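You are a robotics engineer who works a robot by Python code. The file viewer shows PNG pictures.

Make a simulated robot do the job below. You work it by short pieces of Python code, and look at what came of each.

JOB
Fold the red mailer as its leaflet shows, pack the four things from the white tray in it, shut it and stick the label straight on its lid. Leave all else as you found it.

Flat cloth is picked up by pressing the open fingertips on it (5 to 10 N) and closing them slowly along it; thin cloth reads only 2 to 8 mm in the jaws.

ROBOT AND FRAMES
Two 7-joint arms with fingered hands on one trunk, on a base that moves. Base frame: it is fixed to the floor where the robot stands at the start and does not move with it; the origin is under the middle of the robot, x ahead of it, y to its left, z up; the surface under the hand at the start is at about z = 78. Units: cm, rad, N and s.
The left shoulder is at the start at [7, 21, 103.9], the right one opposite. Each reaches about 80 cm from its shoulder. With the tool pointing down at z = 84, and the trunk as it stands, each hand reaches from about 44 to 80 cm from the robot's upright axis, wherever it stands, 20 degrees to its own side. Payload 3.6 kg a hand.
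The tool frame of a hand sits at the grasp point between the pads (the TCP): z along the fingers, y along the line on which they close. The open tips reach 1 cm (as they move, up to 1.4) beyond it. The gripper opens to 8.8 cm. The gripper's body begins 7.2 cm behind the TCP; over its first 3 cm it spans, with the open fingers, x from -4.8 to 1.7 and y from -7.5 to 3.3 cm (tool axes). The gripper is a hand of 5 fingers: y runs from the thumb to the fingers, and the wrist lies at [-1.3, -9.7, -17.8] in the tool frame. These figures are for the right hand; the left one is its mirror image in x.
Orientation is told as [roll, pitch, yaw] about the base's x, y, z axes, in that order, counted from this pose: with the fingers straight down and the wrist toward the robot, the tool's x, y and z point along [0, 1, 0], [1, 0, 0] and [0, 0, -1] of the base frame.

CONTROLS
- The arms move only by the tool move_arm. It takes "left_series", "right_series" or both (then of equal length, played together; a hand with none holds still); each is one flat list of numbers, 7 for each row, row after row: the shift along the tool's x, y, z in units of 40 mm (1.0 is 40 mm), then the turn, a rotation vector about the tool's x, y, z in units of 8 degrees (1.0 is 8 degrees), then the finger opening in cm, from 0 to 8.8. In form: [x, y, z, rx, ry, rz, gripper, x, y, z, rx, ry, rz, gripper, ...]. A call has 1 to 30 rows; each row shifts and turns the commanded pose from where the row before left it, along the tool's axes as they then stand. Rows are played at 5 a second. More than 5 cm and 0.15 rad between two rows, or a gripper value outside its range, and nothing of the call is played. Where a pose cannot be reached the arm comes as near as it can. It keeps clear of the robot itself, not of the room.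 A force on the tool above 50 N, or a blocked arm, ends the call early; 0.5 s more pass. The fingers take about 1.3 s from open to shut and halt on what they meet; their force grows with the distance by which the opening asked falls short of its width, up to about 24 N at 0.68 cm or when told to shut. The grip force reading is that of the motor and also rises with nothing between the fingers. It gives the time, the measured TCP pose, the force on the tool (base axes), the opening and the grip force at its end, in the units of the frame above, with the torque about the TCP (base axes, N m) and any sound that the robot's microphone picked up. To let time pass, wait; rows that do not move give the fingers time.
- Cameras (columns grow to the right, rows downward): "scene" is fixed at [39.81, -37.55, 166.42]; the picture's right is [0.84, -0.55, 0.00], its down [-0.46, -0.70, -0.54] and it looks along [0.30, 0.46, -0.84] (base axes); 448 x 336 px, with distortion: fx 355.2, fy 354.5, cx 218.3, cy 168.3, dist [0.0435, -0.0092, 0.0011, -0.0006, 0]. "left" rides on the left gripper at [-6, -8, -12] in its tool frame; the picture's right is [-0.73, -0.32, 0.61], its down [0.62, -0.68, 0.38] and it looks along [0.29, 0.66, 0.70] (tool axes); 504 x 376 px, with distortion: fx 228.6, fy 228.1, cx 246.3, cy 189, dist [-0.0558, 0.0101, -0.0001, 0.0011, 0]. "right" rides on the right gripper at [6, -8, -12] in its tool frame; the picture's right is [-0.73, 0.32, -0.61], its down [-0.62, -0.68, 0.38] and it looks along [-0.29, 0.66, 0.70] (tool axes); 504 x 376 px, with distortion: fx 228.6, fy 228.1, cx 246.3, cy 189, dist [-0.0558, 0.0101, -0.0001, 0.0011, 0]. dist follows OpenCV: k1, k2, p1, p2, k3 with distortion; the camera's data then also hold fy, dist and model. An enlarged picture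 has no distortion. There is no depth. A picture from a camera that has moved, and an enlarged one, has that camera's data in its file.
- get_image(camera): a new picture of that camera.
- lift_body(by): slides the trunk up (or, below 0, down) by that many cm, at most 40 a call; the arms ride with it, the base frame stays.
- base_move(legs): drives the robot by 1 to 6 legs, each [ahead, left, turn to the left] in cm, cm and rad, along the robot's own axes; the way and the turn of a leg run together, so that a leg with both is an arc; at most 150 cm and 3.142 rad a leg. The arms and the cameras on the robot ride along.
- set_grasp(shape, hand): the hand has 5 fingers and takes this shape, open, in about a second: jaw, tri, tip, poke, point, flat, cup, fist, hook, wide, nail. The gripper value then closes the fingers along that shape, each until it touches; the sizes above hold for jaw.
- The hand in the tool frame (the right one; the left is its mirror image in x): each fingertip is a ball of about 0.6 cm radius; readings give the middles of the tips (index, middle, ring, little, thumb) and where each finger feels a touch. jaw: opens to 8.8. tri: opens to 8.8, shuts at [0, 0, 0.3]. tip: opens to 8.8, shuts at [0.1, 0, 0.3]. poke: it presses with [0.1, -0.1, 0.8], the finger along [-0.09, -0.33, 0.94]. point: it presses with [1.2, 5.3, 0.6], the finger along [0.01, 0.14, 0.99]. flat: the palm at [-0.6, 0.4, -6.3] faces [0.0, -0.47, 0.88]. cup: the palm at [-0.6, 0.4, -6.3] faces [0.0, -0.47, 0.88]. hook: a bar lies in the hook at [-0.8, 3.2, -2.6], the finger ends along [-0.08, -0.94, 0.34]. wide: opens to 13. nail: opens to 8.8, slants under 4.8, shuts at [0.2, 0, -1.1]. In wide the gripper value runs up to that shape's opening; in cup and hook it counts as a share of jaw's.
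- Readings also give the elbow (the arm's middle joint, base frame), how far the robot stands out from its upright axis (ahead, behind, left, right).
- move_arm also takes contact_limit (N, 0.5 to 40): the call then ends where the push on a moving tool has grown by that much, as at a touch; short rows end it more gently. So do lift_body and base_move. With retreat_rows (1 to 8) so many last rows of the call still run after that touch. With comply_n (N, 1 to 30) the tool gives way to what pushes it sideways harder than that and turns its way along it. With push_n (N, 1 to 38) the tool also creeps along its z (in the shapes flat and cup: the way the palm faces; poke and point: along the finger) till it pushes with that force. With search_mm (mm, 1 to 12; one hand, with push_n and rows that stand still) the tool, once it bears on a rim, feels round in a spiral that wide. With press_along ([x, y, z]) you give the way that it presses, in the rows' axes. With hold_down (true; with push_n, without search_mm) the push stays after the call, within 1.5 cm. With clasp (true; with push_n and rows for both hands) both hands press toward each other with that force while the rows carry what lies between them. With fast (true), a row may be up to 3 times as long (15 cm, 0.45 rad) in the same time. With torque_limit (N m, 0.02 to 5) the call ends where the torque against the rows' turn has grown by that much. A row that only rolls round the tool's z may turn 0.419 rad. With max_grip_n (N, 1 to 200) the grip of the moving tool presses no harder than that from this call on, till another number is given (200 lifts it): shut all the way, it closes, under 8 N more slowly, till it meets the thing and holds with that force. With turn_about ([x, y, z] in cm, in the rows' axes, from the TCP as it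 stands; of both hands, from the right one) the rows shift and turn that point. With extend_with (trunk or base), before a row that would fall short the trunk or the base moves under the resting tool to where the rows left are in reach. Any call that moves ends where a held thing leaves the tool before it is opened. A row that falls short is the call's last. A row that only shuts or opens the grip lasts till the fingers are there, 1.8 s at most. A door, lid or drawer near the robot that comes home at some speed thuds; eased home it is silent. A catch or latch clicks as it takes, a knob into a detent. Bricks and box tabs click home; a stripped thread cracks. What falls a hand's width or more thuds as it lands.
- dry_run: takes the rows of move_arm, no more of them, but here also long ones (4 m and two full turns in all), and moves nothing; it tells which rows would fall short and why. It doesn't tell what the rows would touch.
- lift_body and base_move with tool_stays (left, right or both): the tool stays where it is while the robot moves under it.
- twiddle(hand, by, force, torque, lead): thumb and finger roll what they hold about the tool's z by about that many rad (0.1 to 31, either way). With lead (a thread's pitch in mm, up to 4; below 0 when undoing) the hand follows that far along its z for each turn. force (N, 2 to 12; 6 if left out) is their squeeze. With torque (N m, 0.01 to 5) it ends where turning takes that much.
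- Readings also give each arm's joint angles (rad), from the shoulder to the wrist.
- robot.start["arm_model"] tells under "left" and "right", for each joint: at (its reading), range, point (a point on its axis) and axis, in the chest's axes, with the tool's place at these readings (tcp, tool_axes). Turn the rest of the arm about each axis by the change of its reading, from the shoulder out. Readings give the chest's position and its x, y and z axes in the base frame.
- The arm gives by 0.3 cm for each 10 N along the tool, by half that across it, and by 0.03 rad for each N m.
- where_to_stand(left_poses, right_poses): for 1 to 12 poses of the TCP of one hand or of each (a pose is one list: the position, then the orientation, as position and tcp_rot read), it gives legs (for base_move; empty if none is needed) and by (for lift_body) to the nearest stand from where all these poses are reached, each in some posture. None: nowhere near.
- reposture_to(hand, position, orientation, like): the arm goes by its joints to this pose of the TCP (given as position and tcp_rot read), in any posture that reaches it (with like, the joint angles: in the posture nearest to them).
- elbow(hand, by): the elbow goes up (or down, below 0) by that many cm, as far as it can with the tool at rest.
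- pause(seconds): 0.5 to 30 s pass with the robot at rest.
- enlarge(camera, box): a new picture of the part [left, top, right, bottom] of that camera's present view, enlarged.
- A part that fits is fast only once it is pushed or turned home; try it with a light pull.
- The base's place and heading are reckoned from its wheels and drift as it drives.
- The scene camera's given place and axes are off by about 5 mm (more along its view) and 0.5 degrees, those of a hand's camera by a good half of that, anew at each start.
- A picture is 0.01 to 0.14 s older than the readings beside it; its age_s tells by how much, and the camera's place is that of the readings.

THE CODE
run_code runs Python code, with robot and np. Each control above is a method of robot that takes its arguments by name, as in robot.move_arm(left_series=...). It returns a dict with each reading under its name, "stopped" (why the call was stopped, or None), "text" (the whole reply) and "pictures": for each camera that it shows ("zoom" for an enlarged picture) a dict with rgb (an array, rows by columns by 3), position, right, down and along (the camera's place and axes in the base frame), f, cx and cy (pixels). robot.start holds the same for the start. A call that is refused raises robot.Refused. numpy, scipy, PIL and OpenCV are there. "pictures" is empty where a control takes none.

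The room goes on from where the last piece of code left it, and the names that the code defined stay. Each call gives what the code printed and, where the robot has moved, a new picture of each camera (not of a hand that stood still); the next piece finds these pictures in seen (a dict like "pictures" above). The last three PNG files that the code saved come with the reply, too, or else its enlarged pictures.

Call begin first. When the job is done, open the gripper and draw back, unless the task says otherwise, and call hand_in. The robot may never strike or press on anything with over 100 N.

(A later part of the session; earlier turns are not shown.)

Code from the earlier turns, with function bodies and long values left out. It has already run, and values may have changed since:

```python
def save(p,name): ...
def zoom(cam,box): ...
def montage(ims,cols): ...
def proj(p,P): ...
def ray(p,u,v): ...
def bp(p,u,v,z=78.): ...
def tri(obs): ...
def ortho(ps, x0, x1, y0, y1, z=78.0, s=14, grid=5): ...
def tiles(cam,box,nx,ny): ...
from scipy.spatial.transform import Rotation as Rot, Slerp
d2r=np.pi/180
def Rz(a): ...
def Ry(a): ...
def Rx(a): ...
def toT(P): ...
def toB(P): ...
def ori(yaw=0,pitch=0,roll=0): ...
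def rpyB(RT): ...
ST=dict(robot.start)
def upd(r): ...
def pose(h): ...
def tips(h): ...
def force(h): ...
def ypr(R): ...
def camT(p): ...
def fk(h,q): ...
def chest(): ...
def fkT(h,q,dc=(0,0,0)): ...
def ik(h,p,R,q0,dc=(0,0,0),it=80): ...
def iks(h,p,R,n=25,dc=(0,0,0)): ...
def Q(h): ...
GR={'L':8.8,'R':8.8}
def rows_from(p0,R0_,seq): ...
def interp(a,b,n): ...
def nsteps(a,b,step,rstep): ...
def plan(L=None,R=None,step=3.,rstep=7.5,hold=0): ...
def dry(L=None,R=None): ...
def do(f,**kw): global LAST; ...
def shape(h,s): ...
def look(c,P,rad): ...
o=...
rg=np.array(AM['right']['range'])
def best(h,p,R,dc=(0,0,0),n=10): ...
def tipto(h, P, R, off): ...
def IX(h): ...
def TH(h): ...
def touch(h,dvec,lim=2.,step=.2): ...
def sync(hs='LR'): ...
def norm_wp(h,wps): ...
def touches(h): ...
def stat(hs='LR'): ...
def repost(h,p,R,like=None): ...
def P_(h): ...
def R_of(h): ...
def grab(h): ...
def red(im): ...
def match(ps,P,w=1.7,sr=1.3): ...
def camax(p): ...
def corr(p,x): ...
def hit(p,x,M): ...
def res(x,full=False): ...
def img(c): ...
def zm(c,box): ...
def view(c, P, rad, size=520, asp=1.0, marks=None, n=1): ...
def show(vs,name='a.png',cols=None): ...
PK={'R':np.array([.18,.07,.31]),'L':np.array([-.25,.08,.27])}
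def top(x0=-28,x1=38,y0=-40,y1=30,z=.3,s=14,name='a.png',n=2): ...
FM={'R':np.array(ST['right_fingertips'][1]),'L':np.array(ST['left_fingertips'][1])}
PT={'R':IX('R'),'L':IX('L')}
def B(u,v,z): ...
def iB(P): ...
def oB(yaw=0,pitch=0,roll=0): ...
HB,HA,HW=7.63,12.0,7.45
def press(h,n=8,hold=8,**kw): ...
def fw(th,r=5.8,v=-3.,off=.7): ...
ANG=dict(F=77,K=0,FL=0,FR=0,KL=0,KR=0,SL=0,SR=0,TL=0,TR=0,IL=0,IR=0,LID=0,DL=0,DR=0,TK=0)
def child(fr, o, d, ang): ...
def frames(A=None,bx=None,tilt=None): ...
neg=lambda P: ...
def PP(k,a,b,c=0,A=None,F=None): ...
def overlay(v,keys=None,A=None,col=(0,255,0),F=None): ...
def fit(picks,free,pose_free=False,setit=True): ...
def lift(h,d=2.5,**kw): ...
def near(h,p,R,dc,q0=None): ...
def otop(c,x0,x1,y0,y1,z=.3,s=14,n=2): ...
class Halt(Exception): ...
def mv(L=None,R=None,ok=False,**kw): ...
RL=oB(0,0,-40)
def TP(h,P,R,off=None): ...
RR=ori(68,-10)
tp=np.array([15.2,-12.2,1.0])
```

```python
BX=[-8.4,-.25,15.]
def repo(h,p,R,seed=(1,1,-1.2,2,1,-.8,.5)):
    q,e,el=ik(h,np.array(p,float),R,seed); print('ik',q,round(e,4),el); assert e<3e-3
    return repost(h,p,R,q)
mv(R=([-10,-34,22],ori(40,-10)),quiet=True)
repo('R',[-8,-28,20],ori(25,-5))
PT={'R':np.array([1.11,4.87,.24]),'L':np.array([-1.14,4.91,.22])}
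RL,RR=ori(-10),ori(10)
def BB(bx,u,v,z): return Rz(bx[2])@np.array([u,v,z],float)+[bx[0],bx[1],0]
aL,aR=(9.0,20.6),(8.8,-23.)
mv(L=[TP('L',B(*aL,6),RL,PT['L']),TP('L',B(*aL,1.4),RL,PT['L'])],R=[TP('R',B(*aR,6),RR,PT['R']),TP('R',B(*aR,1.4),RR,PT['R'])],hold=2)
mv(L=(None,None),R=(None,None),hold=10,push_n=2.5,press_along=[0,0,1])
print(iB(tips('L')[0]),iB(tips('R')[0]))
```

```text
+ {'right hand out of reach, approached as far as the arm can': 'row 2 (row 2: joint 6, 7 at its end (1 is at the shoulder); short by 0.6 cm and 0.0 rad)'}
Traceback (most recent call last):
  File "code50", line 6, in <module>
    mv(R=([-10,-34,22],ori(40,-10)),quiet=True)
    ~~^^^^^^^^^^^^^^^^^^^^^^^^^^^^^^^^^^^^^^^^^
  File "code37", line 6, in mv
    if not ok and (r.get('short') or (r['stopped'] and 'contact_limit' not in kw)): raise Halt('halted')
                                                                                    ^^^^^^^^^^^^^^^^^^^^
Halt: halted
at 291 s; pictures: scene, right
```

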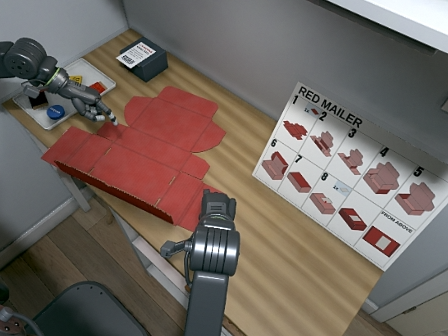

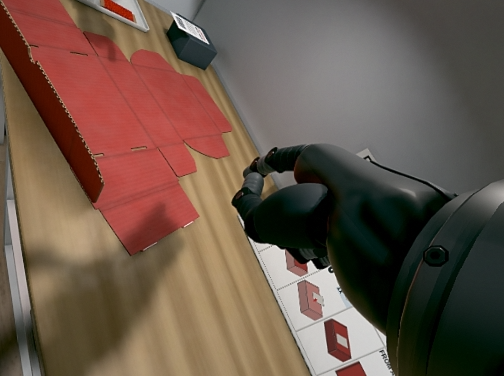

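```python
stat('R')
repo('R',[-10,-30,21],ori(25,-5))
PT={'R':np.array([1.11,4.87,.24]),'L':np.array([-1.14,4.91,.22])}
RL,RR=ori(-10),ori(10)
def BB(bx,u,v,z): return Rz(bx[2])@np.array([u,v,z],float)+[bx[0],bx[1],0]
aL,aR=(9.0,20.6),(8.8,-23.)
mv(L=[TP('L',B(*aL,12),RL,PT['L']),TP('L',B(*aL,1.4),RL,PT['L'])],R=[TP('R',B(*aR,12),RR,PT['R']),TP('R',B(*aR,1.4),RR,PT['R'])],hold=2)
mv(L=(None,None),R=(None,None),hold=10,push_n=2.5,press_along=[0,0,1])
print(iB(tips('L')[0]),iB(tips('R')[0]))
```

```text
R p [-10.   -34.32  21.5 ] ypr [ 40.4 -10.    0. ] ('F', [-0.9, -0.5, 0.2]) w 8.05 gf 0.1 el [-41. -54.  21.] q [ 0.2  0.8  0.1  2.2 -1.9  1.4  3. ] 
ik [ 1.09  1.26 -1.11  2.31  1.02 -1.07  0.69] 0.0 [-37.11 -59.22  35.44]
R p [-10.03 -30.05  20.99] ypr [25.3 -5.   0.1] ('F', [-0.6, 1.0, 0.7]) w 8.05 gf 0.1 el [-37. -59.  35.] q [ 1.1  1.3 -1.1  2.3  1.  -1.1  0.7] 
L p [-9.53 23.98  1.75] ypr [-10.   -0.3   0. ] ('Fm', [0.3, 0.3, -0.2]) w 0.0 gf 0.0 el [-42.  40.  33.] q [ 0.7  1.3 -1.3  1.9  0.7 -0.6  0.8] 
R p [  1.41 -21.96   1.82] ypr [10.2  0.1 -0.1] ('Fm', [-0.1, -0.1, 0.0]) w 8.05 gf 0.0 el [-27. -47.  24.] q [ 0.9  0.6 -1.3  1.6  0.5 -1.   0.9] 
L p [-9.53 23.93  0.91] ypr [-10.   -0.3   0. ] ('Fm', [0.1, 0.0, 0.0]) w 0.0 gf 0.0 el [-42.  40.  32.] q [ 0.7  1.3 -1.3  1.9  0.7 -0.6  0.8] 
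R p [  1.51 -21.99   0.63] ypr [10.2  0.1 -0.1] ('Fm', [0.0, -0.0, 0.0]) w 8.05 gf 0.0 el [-27. -46.  24.] q [ 0.9  0.6 -1.3  1.6  0.5 -1.   0.9] 
[ 9.47 20.27  0.98] [  9.33 -22.82   0.62]
at 300 s; pictures: scene, right, left
```

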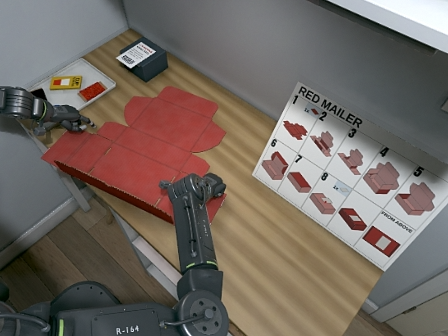

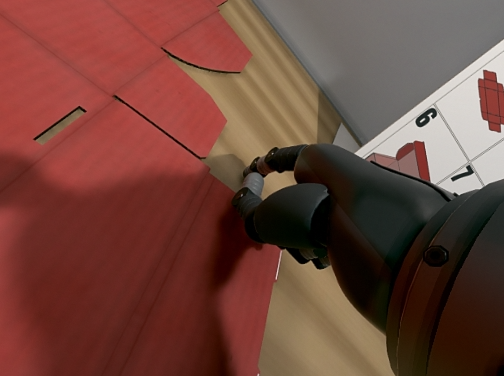

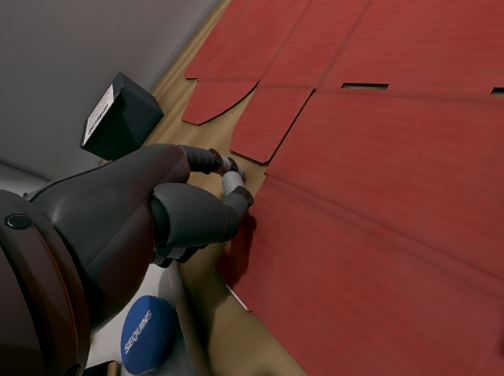

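```python
mv(L=(None,None),R=(None,None),hold=8,push_n=2.5,press_along=[0,0,1])
cL,cR=np.array([8.3,19.5,0]),np.array([8.0,-23,0])
oL=P_('L')-tips('L')[0]; oR=P_('R')-tips('R')[0]
zL,zR=tips('L')[0][2],tips('R')[0][2]
bx0=np.array(BX); bx1=np.array([-13.4,-3.5,0.])
wl=[(BB(bx0+(bx1-bx0)*s,*cL)+oL+[0,0,zL],None) for s in (0,.5,1)]; wr=[(BB(bx0+(bx1-bx0)*s,*cR)+oR+[0,0,zR],None) for s in (0,.5,1)]
mv(L=wl,R=wr,step=.5,hold=2,push_n=2.5,press_along=[0,0,1])
mv(L=(P_('L')+[.7,.7,6],None),R=(P_('R')+[.7,0,6],None),step=1.5,quiet=True,hold=2); sync()
mv(R=([-10,-40,14],ori(30,-10)),quiet=True)
top(-28,32,-34,34,s=13);
```

```text
L p [-9.61 23.97  0.3 ] ypr [-10.   -0.5  -0.1] ('Fm', [-0.0, 0.0, 0.8]) w 0.0 gf 0.1 el [-41.  40.  32.] q [ 0.7  1.3 -1.3  1.9  0.7 -0.6  0.8] {'i': [-4.6, 21.9, -0.1]}
R p [  1.37 -21.95   0.31] ypr [10.2 -0.3 -0.1] ('Fm', [-0.3, -0.1, 1.3]) w 0.0 gf 0.0 el [-27. -46.  23.] q [ 0.9  0.6 -1.3  1.6  0.5 -1.   0.9] {'i': [6.4, -19.9, -0.1]}
L p [-10.14  18.04   0.39] ypr [-10.   -0.5  -0.1] ('Fm', [-0.4, 1.3, 2.5]) w 0.03 gf 0.1 el [-40.  39.  29.] q [ 0.6  1.2 -1.2  2.   0.5 -0.8  1. ] {'i': [-5.1, 15.9, 0.1]}
R p [-10.44 -28.55   0.43] ypr [10.2 -0.2 -0.1] ('Fm', [1.1, 0.5, 2.6]) w 8.05 gf 0.0 el [-36. -55.  25.] q [ 0.7  1.  -1.2  2.1  0.4 -1.   1.1] {'i': [-5.5, -26.5, 0.0]}
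at 314 s; pictures: scene, right, left, a.png
```

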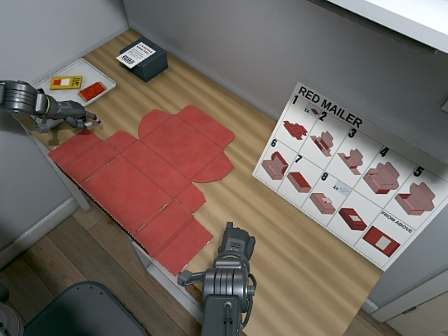

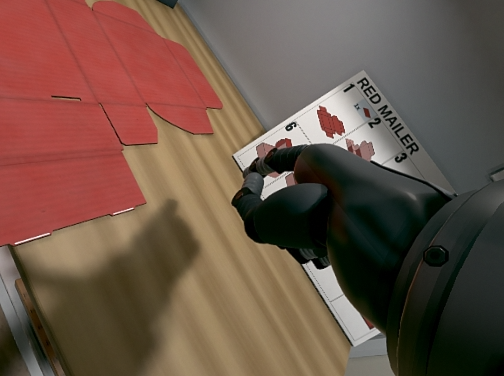

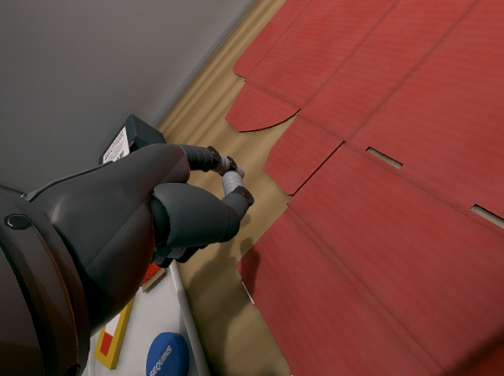

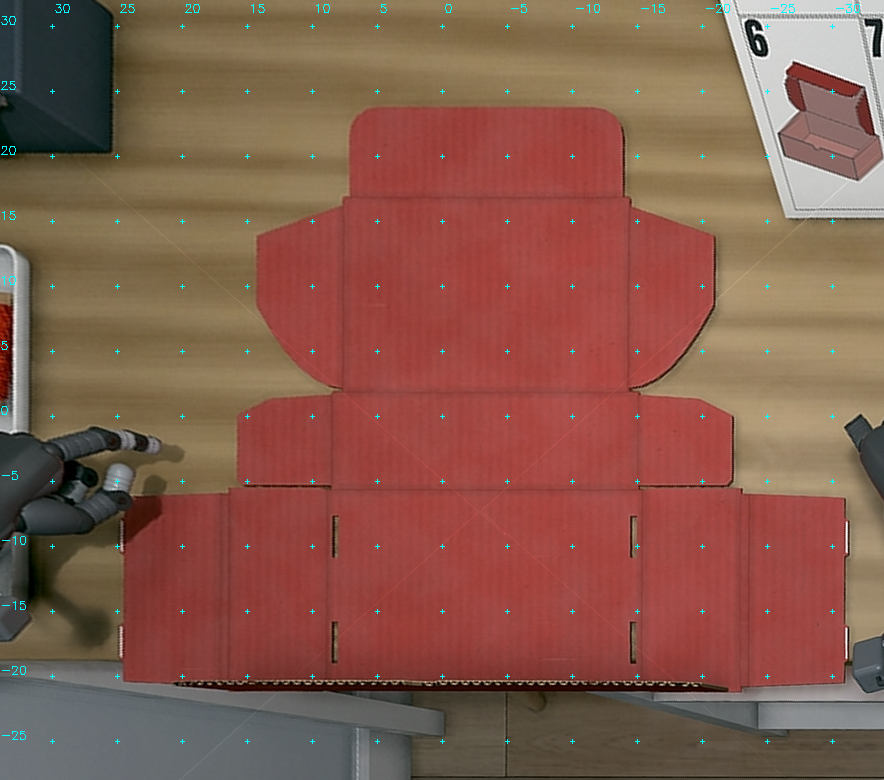

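```python
BX=[-13.3,-3.25,0.]
RR=Ry(18)@oB(80)
print(RR)
def bw(th,r=13.3,v=0.,off=.7):
    t=th*d2r; return B(HB-r*np.cos(t)-off*np.sin(t),v,.2+r*np.sin(t)-off*np.cos(t))
RL=oB(-45,-28)
for dc in[(0,0,0),(0,0,-5)]:
    print(near('R',tipto('R',B(10.6,-2,1),RR,PK['R']),RR,dc))
    for P in (B(-13,0,-1.5),B(-7.7,0,-1.3),bw(25),bw(55)): print(near('L',tipto('L',P,RL,FM['L']),RL,dc))
```

```text
[[-0.94  0.17 -0.31]
 [ 0.17  0.98  0.  ]
 [ 0.3  -0.05 -0.95]]
(0.35, [1.2, 0.1, -1.5, 0.7, 2.0, -1.1, -0.9], [-20.0, -31.0, 28.0])
(0.48, [-0.2, 1.0, -1.1, 2.0, 1.6, 0.4, -1.2], [-52.0, 36.0, 21.0])
(0.53, [-0.2, 1.0, -1.0, 2.0, 1.8, 0.2, -1.3], [-51.0, 35.0, 20.0])
(0.33, [0.1, 1.1, -1.2, 2.2, 2.3, 0.4, -1.6], [-46.0, 37.0, 24.0])
(0.23, [-0.3, 0.8, -0.4, 2.3, 0.6, -0.5, -0.1], [-53.0, 33.0, 18.0])
(0.36, [1.5, 0.1, -2.2, 0.9, -0.4, 0.9, 2.1], [-18.0, -31.0, 32.0])
(0.28, [-0.7, 0.8, -0.4, 2.2, 0.4, -0.1, -0.2], [-63.0, 32.0, 16.0])
(0.33, [-0.5, 0.8, -0.5, 2.2, 0.5, -0.2, -0.2], [-59.0, 32.0, 14.0])
(0.16, [0.2, 1.2, -1.2, 2.4, 2.5, 0.4, -1.8], [-46.0, 39.0, 22.0])
(0.09, [-0.2, 0.9, -0.4, 2.4, 0.6, -0.6, 0.0], [-52.0, 34.0, 14.0])
at 314 s; pictures: none, as the robot has not moved
```

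```python
mv(L=(P_('L')+[0,0,7],None),quiet=True)
shape('R','fist'); shape('R','poke'); GR['R']=0.; shape('L','flat'); GR['L']=8.8; do(robot.pause,seconds=.7); print(IX('R')); sync()
mv(R=[TP('R',B(10.4,-10,12),ori(60,0),PK['R']),TP('R',B(10.4,-2,4),RR,PK['R']),TP('R',B(10.4,-2,1.4),RR,PK['R'])],hold=1)
press('R',18,hold=12,hold_down=True)
wl=[TP('L',B(-4,10,14),RL),TP('L',B(-12.5,4,11),RL),TP('L',B(-12.5,0,-1.5),RL),TP('L',B(-7.9,-1,-1.5),RL)]
dry(L=wl)
```

```text
[0.19 0.   0.38]
R p [-2.61 -5.42  1.91] ypr [80.3  3.1 17.7] ('F', [0.0, 0.1, 1.2]) w 0.01 gf 0.0 el [-21. -32.  25.] q [ 1.1  0.1 -1.2  0.8  1.7 -1.2 -0.8] 
  + {'right_still pressing with': 18}
R p [-2.49 -5.35  1.12] ypr [80.4  2.8 17.6] ('Fm', [0.4, 2.4, 15.2]) w 0.01 gf 0.1 el [-22. -30.  25.] q [ 1.   0.1 -1.2  0.8  1.7 -1.2 -0.8] {'i': [-2.5, -5.3, 0.4]}
every row is in reach
left fingertips at the last pose, as now bent (base frame): [[35.4, 14.9, 76.5], [37.1, 16.1, 76.6], [37.4, 18.2, 76.6], [36.4, 20.8, 76.7], [30.8, 14.8, 76.6]]
at 327 s; pictures: scene, right, left
```

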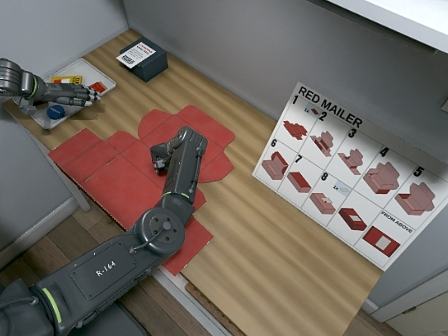

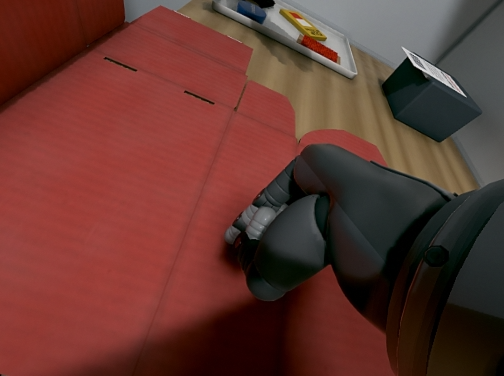

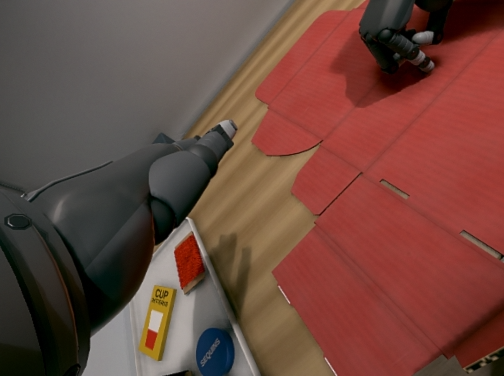

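```python
r=do(robot.elbow,hand='right',by=10); stat('R'); print([l for l in r['text'].split('\n') if 'press' in l or 'elbow' in l])
print(fkT('R',Q('R'))[2])
mv(L=wl,step=2.5,hold=2); print(tips('L')); stat('R')
```

```text
R p [-2.48 -5.41  1.12] ypr [80.3  2.8 17.6] ('F', [-3.3, 0.1, 19.8]) w 0.01 gf 0.0 el [-19. -29.  33.] q [ 1.4  0.  -2.3  0.8  2.8 -0.9 -1.1] {'i': [-2.5, -5.3, 0.4]}
['left_elbow: [5.82, 53.77, 112.18]', 'right_elbow: [45.84, -6.97, 111.31]']
[[-48.94 -24.06  40.03]
 [-48.86 -30.85  40.03]
 [-39.77 -30.88  38.58]
 [-18.85 -28.73  33.36]
 [-10.58 -25.55  29.25]
 [  2.38 -15.35  18.3 ]
 [  1.61 -12.06  13.97]]
L p [-26.68   0.25  -7.13] ypr [-44.9 -28.    0.1] ('Fm', [0.4, -0.2, -0.3]) w 0.0 gf 0.0 el [-44.  36.  22.] q [ 0.3  1.  -1.6  2.  -1.3 -0.5  1.9] 
[[-22.97  -4.84  -1.56]
 [-21.09  -4.14  -1.51]
 [-20.25  -2.17  -1.48]
 [-20.5    0.56  -1.35]
 [-27.4   -3.8   -1.52]]
R p [-2.42 -5.52  1.08] ypr [80.3  2.8 17.6] ('Fm', [-3.2, -0.3, 19.7]) w 0.01 gf 0.0 el [-19. -29.  33.] q [ 1.4  0.  -2.3  0.8  2.8 -0.9 -1.1] {'i': [-2.4, -5.5, 0.3]}
at 334 s; pictures: scene, left
```

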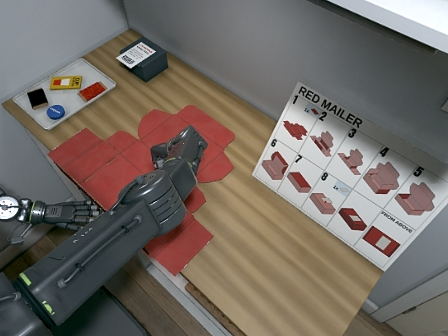

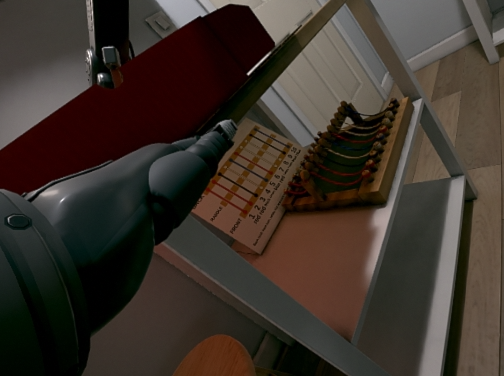

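```python
mv(L=[TP('L',B(-7.8,-1.5,.3),RL),TP('L',B(-7.4,-2,1.4),RL)],step=.5,hold=3)
for t in (12,22,32,42):
    mv(L=TP('L',bw(t,r=13.8,v=-2.5),RL),step=.7,hold=3); 
stat('R')
def tiltK(th):
    def f(O,Rb):
        H=O+Rb[:,0]*HB; M=Rot.from_rotvec(Rb[:,1]*th*d2r).as_matrix(); return H+M@(O-H),M@Rb
    return f
vs=[view('right',B(2,8,8),9),view('left',B(0,-2,10),12),view('scene',B(4,0,6),22)]
show([overlay(v,F=frames(dict(K=40),tilt=tiltK(40))) for v in vs])
```

```text
L p [-26.02  -0.76  -4.22] ypr [-44.8 -28.   -0.2] ('Fm', [-0.3, 0.4, -1.0]) w 0.0 gf 0.1 el [-43.  36.  23.] q [ 0.4  1.  -1.6  2.1 -1.1 -0.5  1.8] {'l': [-20.6, 0.3, 2.3]}
L p [-24.68  -1.26  -3.19] ypr [-44.8 -28.3   0.2] ('Fm', [-2.7, 0.4, -1.5]) w 0.0 gf 0.1 el [-42.  36.  23.] q [ 0.4  1.  -1.6  2.1 -1.  -0.5  1.7] {'l': [-20.3, 1.0, 3.9]}
L p [-24.1   -1.2   -0.92] ypr [-44.8 -27.9  -0.1] ('Fm', [-0.2, 0.3, -2.5]) w 0.0 gf 0.1 el [-42.  36.  24.] q [ 0.5  1.1 -1.6  2.2 -0.9 -0.5  1.6] {'r': [-18.5, -2.8, 5.6]}
L p [-23.1   -1.32   1.25] ypr [-44.8 -27.9  -0.1] ('Fm', [-0.7, 0.5, -3.0]) w 0.0 gf 0.1 el [-41.  37.  25.] q [ 0.5  1.1 -1.6  2.2 -0.8 -0.5  1.6] {'r': [-16.5, -3.5, 7.8]}
L p [-21.95  -1.31   3.29] ypr [-45.1 -28.    0.1] ('Fm', [-1.3, 0.2, -1.9]) w 0.0 gf 0.1 el [-40.  37.  26.] q [ 0.6  1.1 -1.6  2.3 -0.7 -0.5  1.5] {'r': [-14.8, -4.0, 9.1]}
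R p [-2.37 -5.52  1.1 ] ypr [80.4  2.9 17.5] ('Fm', [-1.5, -0.4, 20.0]) w 0.01 gf 0.1 el [-19. -29.  33.] q [ 1.4  0.  -2.3  0.7  2.8 -0.9 -1.1] {'i': [-2.5, -5.4, 0.4]}
at 344 s; pictures: scene, left, a.png
```

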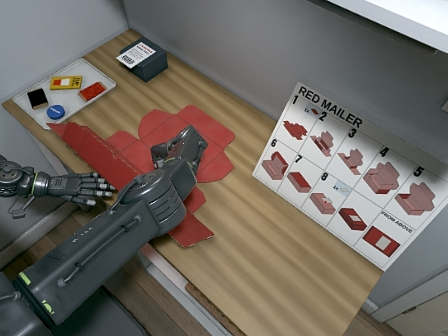

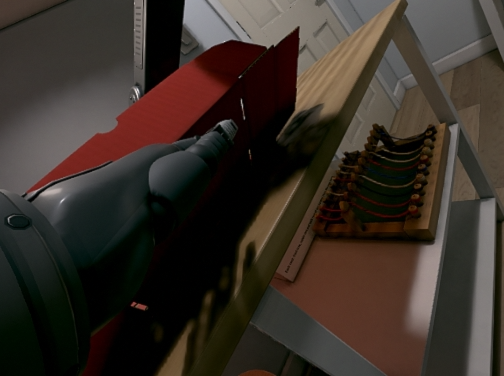

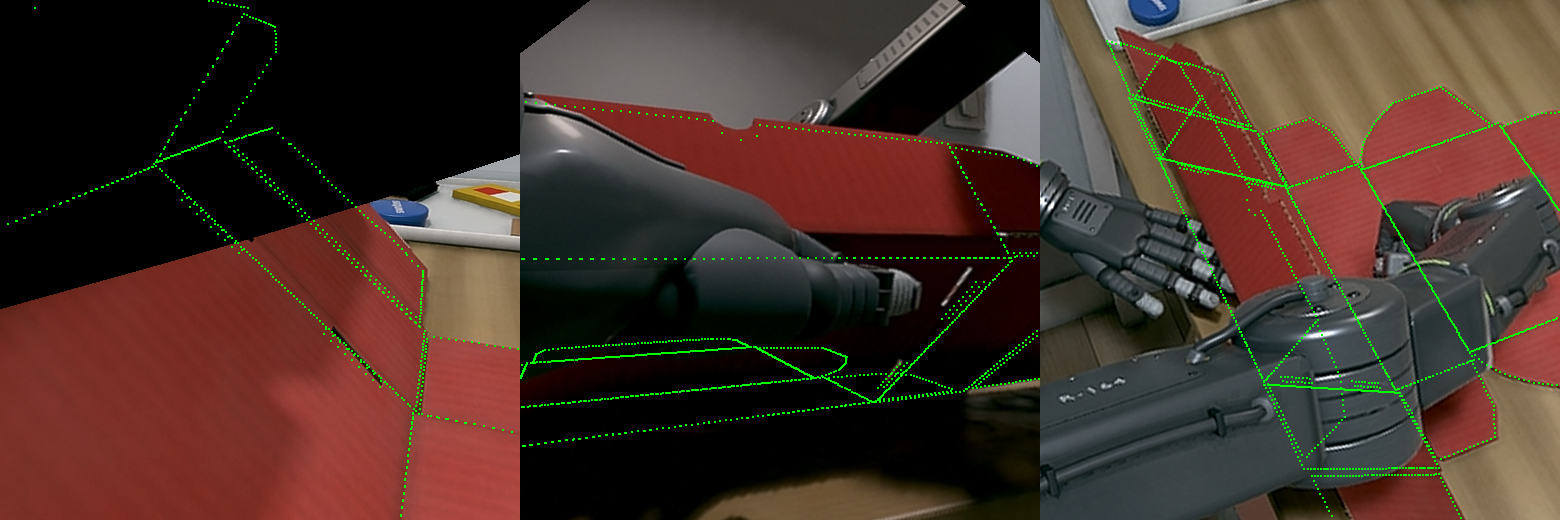

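```python
mv(L=[TP('L',bw(t,r=13.8,v=-2.5),RL) for t in (48,54)],step=.5,hold=3); stat('R')
v1=view('scene',B(4,0,6),22)
mv(L=[TP('L',bw(t,r=13.8,v=-2.5),RL) for t in (42,30,20)],step=.8,hold=3)
v2=view('scene',B(4,0,6),22); v3=view('left',B(0,-2,8),12)
show([v1,v2,v3])
```

```text
L p [-19.75  -1.27   5.43] ypr [-45.1 -28.    0.1] ('Fm', [-1.4, -0.2, -1.9]) w 0.0 gf 0.0 el [-39.  38.  28.] q [ 0.7  1.1 -1.7  2.3 -0.5 -0.5  1.4] {'r': [-12.7, -4.0, 11.2]}
R p [-2.35 -5.51  1.11] ypr [80.4  2.9 17.5] ('Fm', [-1.1, -0.2, 19.8]) w 0.01 gf 0.2 el [-19. -29.  33.] q [ 1.4  0.  -2.3  0.8  2.8 -0.9 -1.1] {'i': [-2.2, -5.4, 0.4]}
L p [-24.29  -1.29  -1.35] ypr [-44.9 -28.2  -0.1] ('Fm', [-0.2, 0.2, -0.2]) w 0.0 gf 0.0 el [-42.  37.  24.] q [ 0.4  1.1 -1.6  2.2 -0.9 -0.5  1.6]
at 350 s; pictures: scene, left, a.png
```

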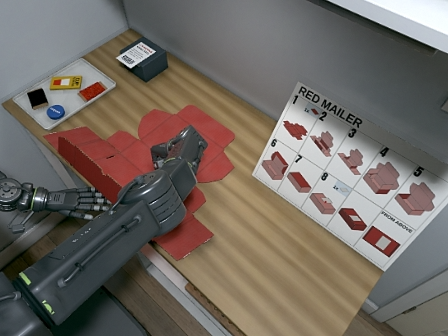

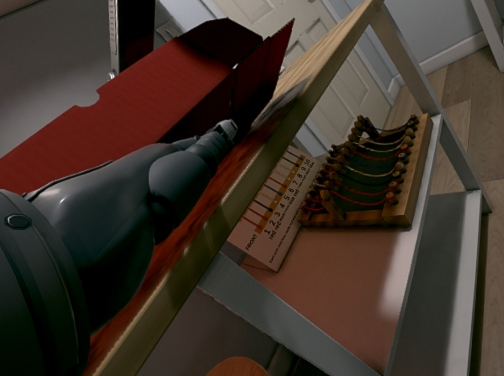

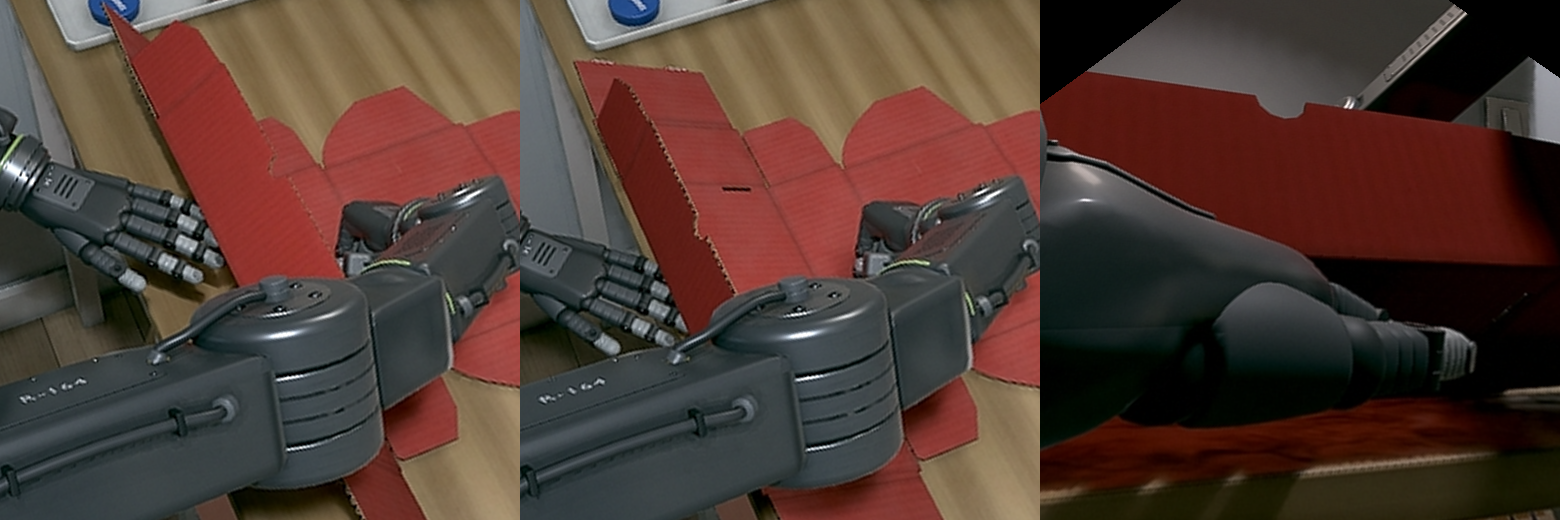

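```python
mv(L=[TP('L',B(-12.5,2,5),RL),TP('L',B(-12.5,6,17),RL),TP('L',B(-3,18,19),ori(-50,-10))],step=2.5)
sync('R'); mv(R=(P_('R')+[0,0,1.5],None),step=.3,hold=3); sync('R')
mv(R=[(P_('R')+[0,0,8],None),([-2,-22,26],ori(45,0))],step=2.5,hold=2)
shape('L','fist'); shape('L','poke'); GR['L']=0.; shape('R','jaw'); sync()
vs=[view(c,B(6,0,6),24) for c in('left','right','scene')]
show([overlay(v,F=frames(dict(K=32),tilt=tiltK(32))) for v in vs])
```

```text
+ {'left hand out of reach, approached as far as the arm can': 'row 8 (row 8: joint 4 at its end (1 is at the shoulder); short by 0.7 cm and 0.0 rad)'}
L p [-31.13   5.75   6.82] ypr [-44.9 -28.2  -0.1] ('F', [0.2, -0.4, -0.5]) w 0.0 gf 0.0 el [-48.  42.  35.] q [ 0.3  1.5 -1.6  2.5 -1.2 -0.5  1.9] 
Traceback (most recent call last):
  File "code58", line 2, in <module>
    mv(L=[TP('L',B(-12.5,2,5),RL),TP('L',B(-12.5,6,17),RL),TP('L',B(-3,18,19),ori(-50,-10))],step=2.5)
    ~~^^^^^^^^^^^^^^^^^^^^^^^^^^^^^^^^^^^^^^^^^^^^^^^^^^^^^^^^^^^^^^^^^^^^^^^^^^^^^^^^^^^^^^^^^^^^^^^^
  File "code37", line 6, in mv
    if not ok and (r.get('short') or (r['stopped'] and 'contact_limit' not in kw)): raise Halt('halted')
                                                                                    ^^^^^^^^^^^^^^^^^^^^
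Halt: halted
at 352 s; pictures: scene, left
```

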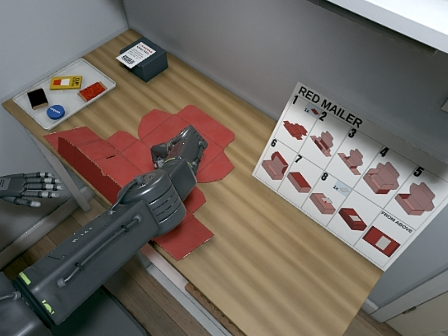

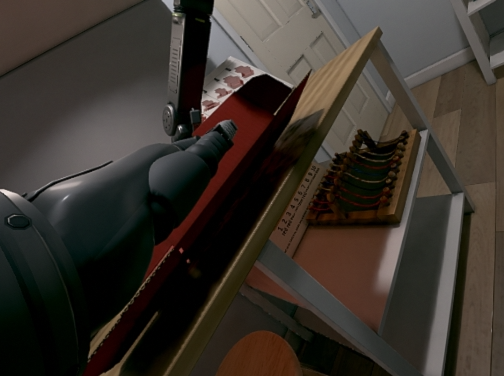

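```python
sync('R'); mv(R=(P_('R')+[0,0,1.8],None),step=.3,hold=3); sync('R')
mv(R=[(P_('R')+[0,0,8],None),([-4,-16,20],ori(45,0))],step=2.5,hold=2)
do(robot.lift_body,by=7); sync()
mv(L=TP('L',B(-3,16,22),ori(-50,-15)),step=2.5)
shape('L','fist'); shape('L','poke'); GR['L']=0.; shape('R','jaw'); sync()
vs=[view(c,B(6,0,6),24) for c in('left','right','scene')]
show([overlay(v,F=frames(dict(K=32),tilt=tiltK(32))) for v in vs])
```

```text
R p [-2.47 -5.43  2.27] ypr [80.4  3.2 17.7] ('Fm', [-0.3, 0.1, -0.2]) w 0.01 gf 0.1 el [-19. -30.  33.] q [ 1.4  0.1 -2.1  0.8  2.6 -0.9 -1. ] 
  off R [-0.12  0.08 -0.63] 0.3
R p [ -4.29 -16.06  19.81] ypr [45.2  0.   0. ] ('Fm', [-0.1, -0.3, -0.1]) w 0.01 gf 0.0 el [-25. -43.  55.] q [ 2.2  0.5 -2.5  1.9  1.5 -0.3  0.7] 
L p [-21.87  18.24  18.27] ypr [-50.4 -14.9  -0.1] ('F', [-0.4, -0.8, -0.1]) w 0.0 gf 0.0 el [-53.  42.  47.] q [ 1.1  1.8 -1.7  2.3 -1.1  0.3  2.2]
at 365 s; pictures: scene, right, left, a.png
```

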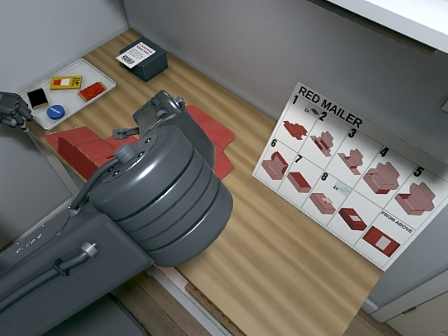

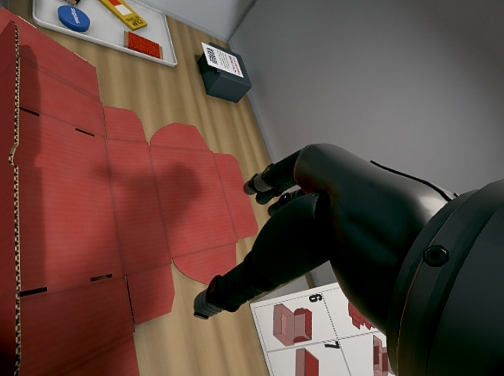

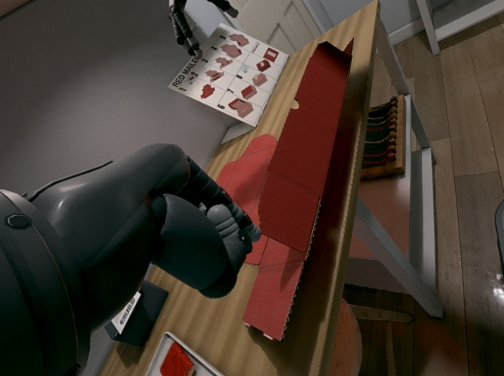

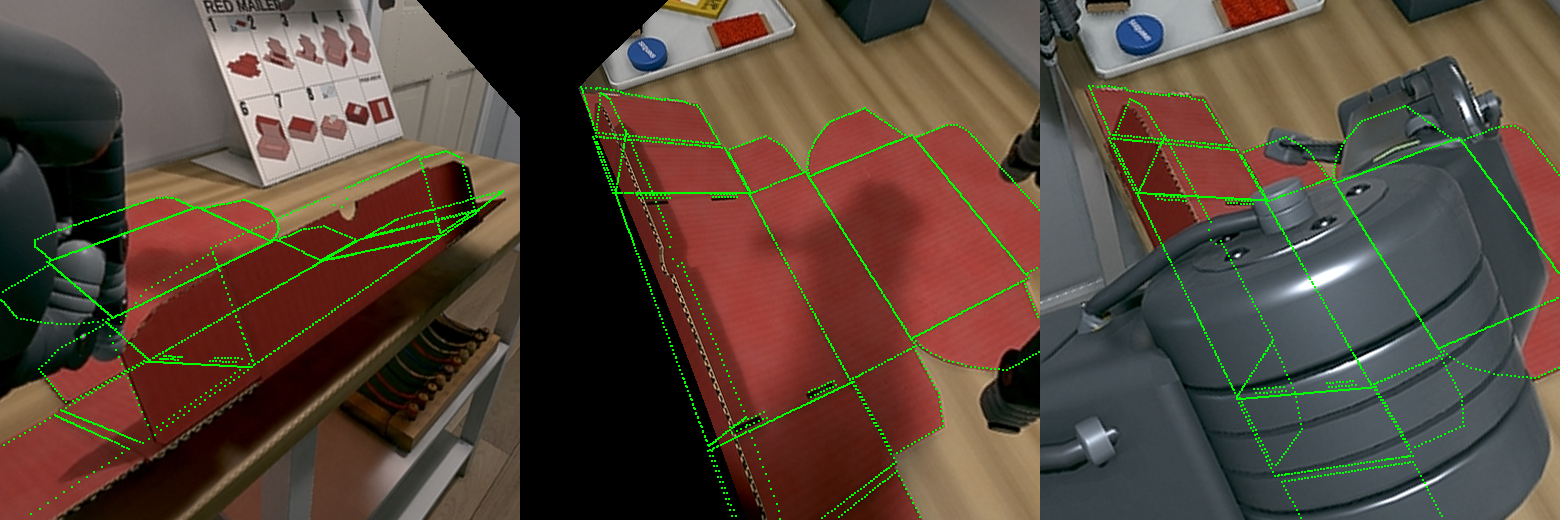

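```python
mv(L=([-14,16,25],ori(-55,-10)),quiet=True)
def bestq(h,p,R,zpref=-12,branchB=True):
    # posture with good joint margin and lowish elbow
    rs=np.random.RandomState(2); out=[]
    for k in range(24):
        q0=np.array([.8,.9,-1,1.9,.9,-.8,.3])+rs.randn(7)*np.array([.5,.3,.6,.2,.5,.3,.5])
        q,e,el=ik(h,np.array(p,float),R,np.clip(q0,rg[:,0]+.05,rg[:,1]-.05),it=50)
        if e>3e-3 or (branchB and q[5]>0): continue
        m=np.minimum(q-rg[:,0],rg[:,1]-q); m[3]=1
        sc=min(m.min(),.45)-.008*abs(el[2]-chest()[0][2]-zpref)-(.1*(el[1]-41) if el[1]>41 else 0)
        out.append((sc,q,el))
    return max(out,key=lambda o:o[0])
def repo(h,p,R,**kw):
    sc,q,el=bestq(h,p,R,**kw); print('ik',q,el); return repost(h,p,R,q)
repo('L',[-10,16,24],ori(-60,0))
repo('R',[-6,-24,26],ori(35,-5))
```

```text
ik [ 1.16  1.29 -1.24  1.96  1.74 -0.96 -0.51] [-38.87  40.03  42.77]
L p [-9.75 15.94 24.  ] ypr [-60.    0.2  -0.1] ('F', [0.5, -0.8, 0.1]) w 0.0 gf 0.0 el [-39.  40.  42.] q [ 1.1  1.3 -1.2  2.   1.7 -1.  -0.5] 
ik [ 1.37  1.05 -1.46  2.12  1.06 -0.93  0.61] [-30.61 -55.86  43.31]
R p [ -5.94 -23.98  26.03] ypr [35.  -4.9  0.1] ('F', [0.0, 0.8, 1.3]) w 8.02 gf 0.1 el [-31. -56.  42.] q [ 1.3  1.1 -1.4  2.1  1.1 -1.   0.6]
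at 373 s; pictures: scene, right, left
```

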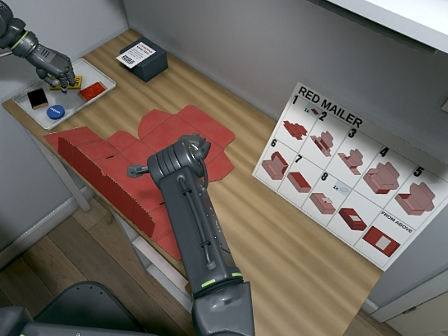

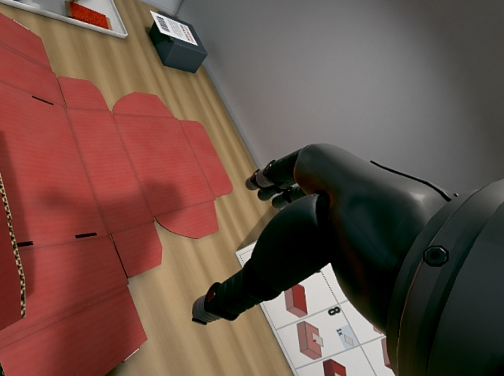

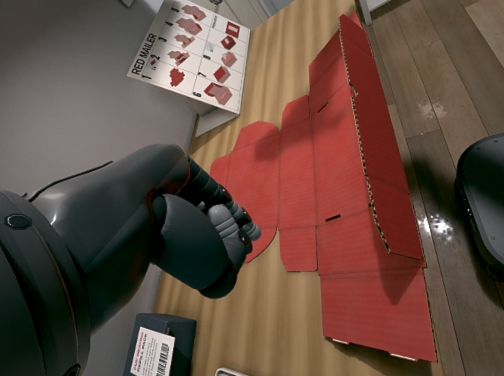

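```python
RL=oB(-60)
def sp(th,r=6.6,v=22.8,off=.75):
    t=th*d2r; return B(HB-r*np.cos(t)+off*np.sin(t),v,.33+r*np.sin(t)+off*np.cos(t))
mv(L=[TP('L',sp(30)+[0,0,8],RL,PK['L']),TP('L',sp(33),RL,PK['L'])],step=2.5,hold=1)
mv(L=[TP('L',sp(t),RL,PK['L']) for t in (24,14,3)],step=.4,hold=2)
press('L',16,hold=12,hold_down=True)
ANG['K']=36
vs=[view(c,B(10,0,6),24) for c in('left','right','scene')]
show([overlay(v) for v in vs])
```

```text
L p [-10.64  19.65   4.94] ypr [-60.    0.2  -0.1] ('F', [-0.2, -0.5, 1.1]) w 0.0 gf 0.0 el [-38.  38.  37.] q [ 0.8  1.2 -1.3  1.6  1.8 -0.6 -0.9] 
L p [-12.05  19.82   1.84] ypr [-59.9   0.2  -0.1] ('Fm', [0.3, -0.1, 0.2]) w 0.0 gf 0.1 el [-39.  38.  35.] q [ 0.7  1.1 -1.3  1.6  1.8 -0.6 -1. ] 
  + {'left_still pressing with': 16}
L p [-11.8   19.54   1.17] ypr [-59.8  -0.2   0. ] ('Fm', [0.0, -2.9, 13.5]) w 0.0 gf 0.1 el [-38.  38.  35.] q [ 0.7  1.1 -1.3  1.5  1.8 -0.6 -1.1] {'i': [-12.3, 19.4, 0.3]}
at 384 s; pictures: scene, left, a.png
```

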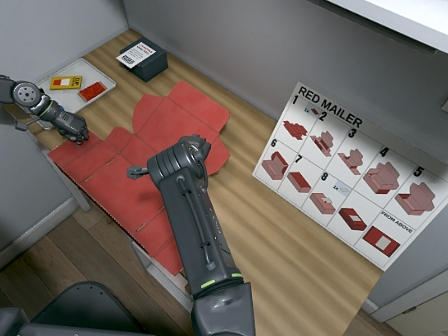

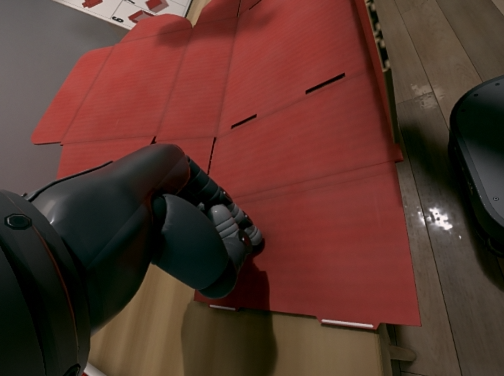

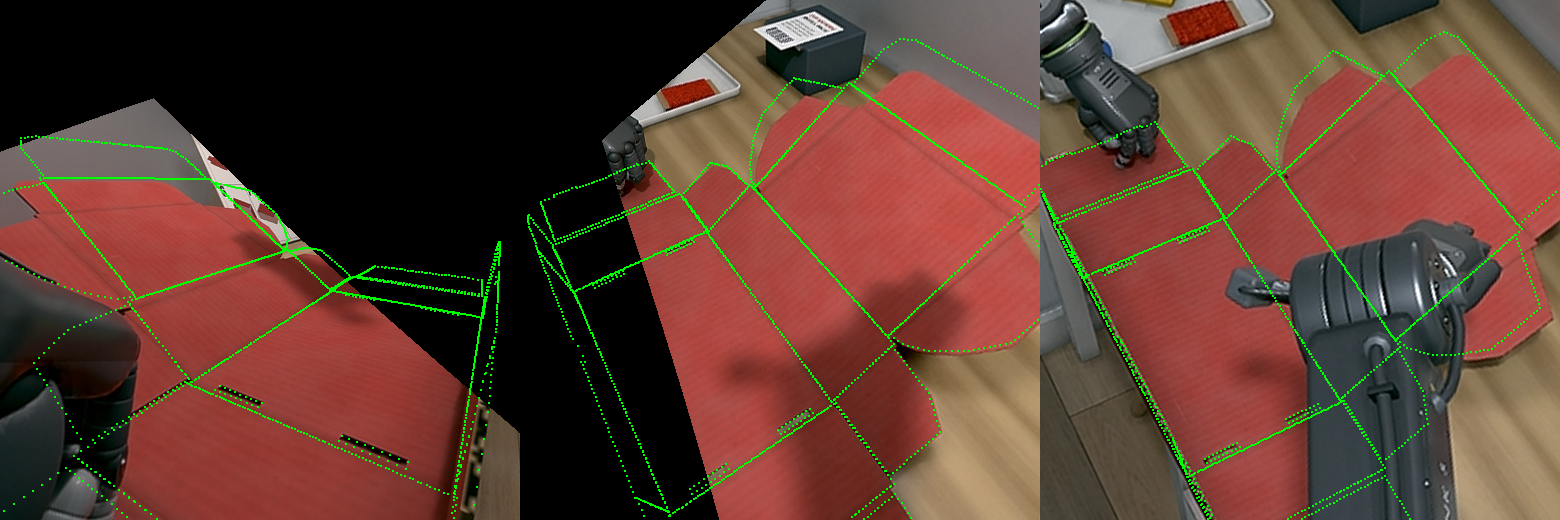

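```python
fit([(vs[1],'LID',(14.85,10.95),(846-520,108)),(vs[1],'LID',(0,10.95),(752-520,190)),(vs[0],'LID',(14.85,10.95),(37,216)),(vs[0],'LID',(0,10.95),(130,302))],['K','LID'])
ANG['TK']=-1
print('tuck end',PP('TK',6.85,0))
JF={'R':np.array([-.9,5.0,.3]),'L':np.array([.9,5.0,.3])}
def endp(K,Lb,v): return PP('TK',6.85,v,A=dict(K=K,LID=Lb,TK=Lb/3))
for K,Lb,yaw in[(33,-6,15),(50,14,15),(75,14,25),(100,14,40),(120,15,55),(135,16,65)]:
    P=endp(K,Lb,4); R=oB(yaw,0); print(K,P,[near('R',tipto('R',P+[1,0,-2],R,JF['R']),R,dc) for dc in[(0,0,0),(0,0,-7)]])
```

```text
fit {'K': 36.3, 'LID': -15.0} [] res [1.28 0.27 0.25 0.53]
tuck end [20.6  -3.25 12.49]
33 [20.02  0.75 14.02] [None, None]
50 [ 8.12  0.75 25.76] [(0.28, [1.5, 0.0, -1.6, 1.2, 1.0, -1.1, 1.1], [-18.0, -29.0, 44.0]), (0.39, [1.9, -0.0, -2.0, 1.3, 1.4, -0.9, 1.2], [-19.0, -28.0, 49.0])]
75 [-3.92  0.75 29.21] [(0.5, [2.0, 0.1, -2.0, 1.8, 1.2, -0.9, 1.5], [-20.0, -32.0, 58.0]), (0.47, [2.1, 0.2, -2.0, 1.8, 1.4, -0.9, 1.4], [-22.0, -33.0, 55.0])]
100 [-16.29   0.75  27.24] [(0.29, [2.1, 0.1, -2.1, 2.2, 0.9, -0.9, 1.8], [-21.0, -32.0, 61.0]), (0.29, [2.3, 0.2, -2.0, 2.2, 1.2, -0.8, 1.6], [-24.0, -34.0, 58.0])]
120 [-25.14   0.75  21.69] [(0.12, [1.4, 0.3, -1.8, 2.4, 0.6, -1.3, 1.3], [-19.0, -37.0, 41.0]), (0.06, [1.6, 0.3, -1.7, 2.4, 0.9, -1.3, 1.3], [-19.0, -37.0, 41.0])]
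135 [-30.2    0.75  15.55] [(0.13, [1.1, 0.4, -1.9, 2.4, 0.4, -1.2, 1.0], [-23.0, -39.0, 32.0]), None]
at 384 s; pictures: none, as the robot has not moved
```

```python
r=do(robot.lift_body,by=-9,tool_stays='left'); sync('R'); stat(); print([l for l in r['text'].split('\n') if 'press' in l])
shape('R','hook'); do(robot.pause,seconds=.8); print(ST['right_fingertips'],ST['right_width'])
RR=oB(15,-30)
mv(R=([6,-12,22],RR),hold=2)
va=view('right',[17,-1,11],9); vb=view('scene',[14,-1,11],15)
show([overlay(va,A=dict(K=34,LID=-7)),overlay(vb,A=dict(K=34,LID=-7))])
```

```text
L p [-11.97  19.9    1.17] ypr [-59.8  -0.1   0. ] ('F', [-3.3, 1.8, 16.2]) w 0.0 gf 0.0 el [-40.  40.  30.] q [ 0.8  1.3 -1.3  1.8  1.8 -0.7 -0.8] {'i': [-12.2, 19.5, 0.4]}
R p [ -6.07 -24.02  16.98] ypr [34.9 -5.   0.1] ('F', [0.1, 0.4, 0.5]) w 8.02 gf 0.0 el [-31. -56.  34.] q [ 1.3  1.  -1.4  2.1  1.  -0.9  0.6] 
['left_still pressing with: 16']
[[0.69, 2.79, -1.4], [-0.85, 3.08, -0.91], [-2.34, 2.57, -1.26], [-3.81, 1.74, -2.56], [4.13, 4.0, -3.5]] 3.96
  + {'left_still pressing with': 16}
R p [  6.11 -12.02  22.06] ypr [ 15.2 -29.7  -0.1] ('Fm', [0.3, -0.1, 0.1]) w 3.96 gf 0.1 el [-22. -44.  30.] q [ 1.2  0.6 -1.3  1.8  0.3 -1.1  1.2]
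at 393 s; pictures: scene, right, a.png
```

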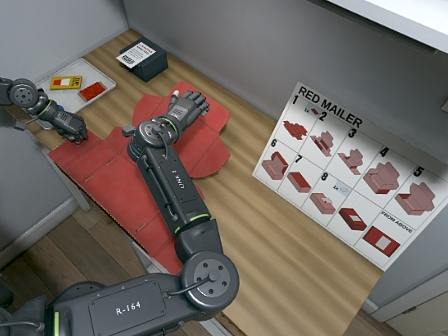

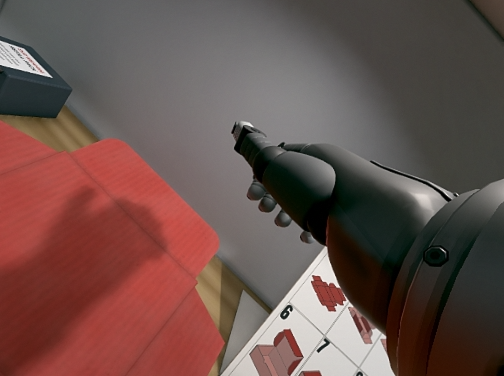

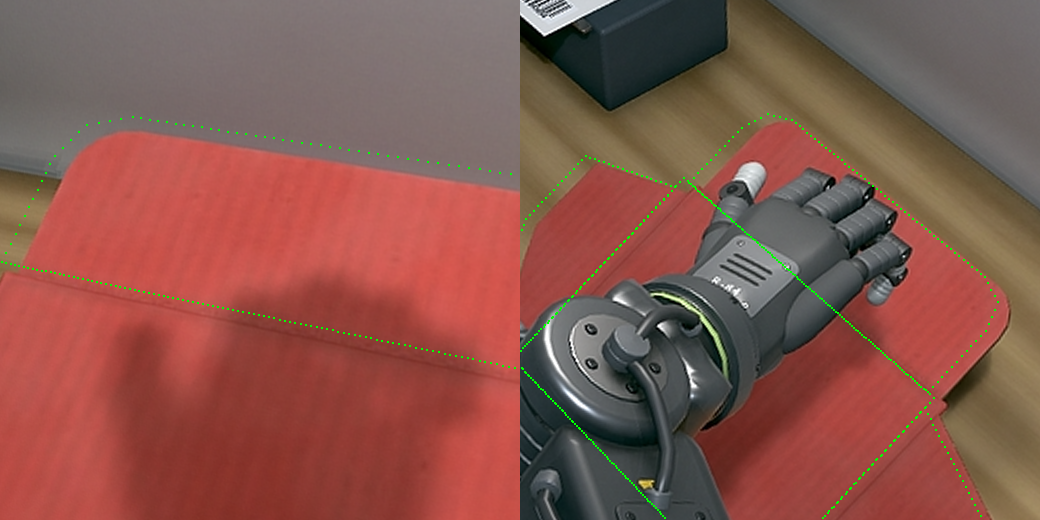

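```python
BX=[-13.3,-3.5,-.5]
FH=np.array([-.85,3.08,-.91])
RR=oB(20,-30)
def hk(K,v=0,Lb=12,a=5.2): return PP('TK',a,v,-.75,A=dict(K=K,LID=Lb,TK=Lb/3))
w=[TP('R',[22.3,-4,18],RR,FH),TP('R',[22.3,-4,11.8],RR,FH),TP('R',[19.4,-4,11.8],RR,FH)]
t=dry(R=w)
if 'every row' in t:
    mv(R=w,step=1.5,hold=2); print(tips('R'))
    mv(R=[TP('R',[18.6,-3.5,14.5],RR,FH),TP('R',hk(33,0),RR,FH)],step=.8,hold=3)
    show([view('right',[17,-1,16],9),view('scene',[10,-1,11],20)])
```

```text
every row is in reach
right fingertips at the last pose, as now bent (base frame): [[74.7, 27.9, 90.1], [76.0, 26.9, 89.8], [76.4, 25.3, 89.9], [76.1, 23.3, 90.5], [72.7, 30.8, 92.5]]
  + {'left_still pressing with': 16}
R p [17.33 -4.13  9.72] ypr [ 19.1 -29.7   0.3] ('Fm', [4.9, -1.9, 2.9]) w 4.0 gf 0.0 el [-20. -30.  26.] q [ 1.2  0.1 -1.4  0.9  0.2 -0.5  1.1] {'i': [19.0, -2.5, 14.6], 't': [18.0, 0.8, 14.3]}
[[18.89 -2.86 12.36]
 [19.72 -4.21 12.03]
 [19.63 -5.82 12.08]
 [18.83 -7.66 12.79]
 [17.68  0.36 14.83]]
  + {'left_still pressing with': 16}
R p [12.79 -3.77 15.91] ypr [ 19.6 -29.9  -0.1] ('Fm', [1.0, 0.3, 0.6]) w 3.97 gf 0.0 el [-20. -35.  27.] q [ 1.2  0.2 -1.3  1.3  0.2 -0.8  1.1] {'i': [14.2, -2.2, 20.8]}
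at 402 s; pictures: scene, right, a.png
```

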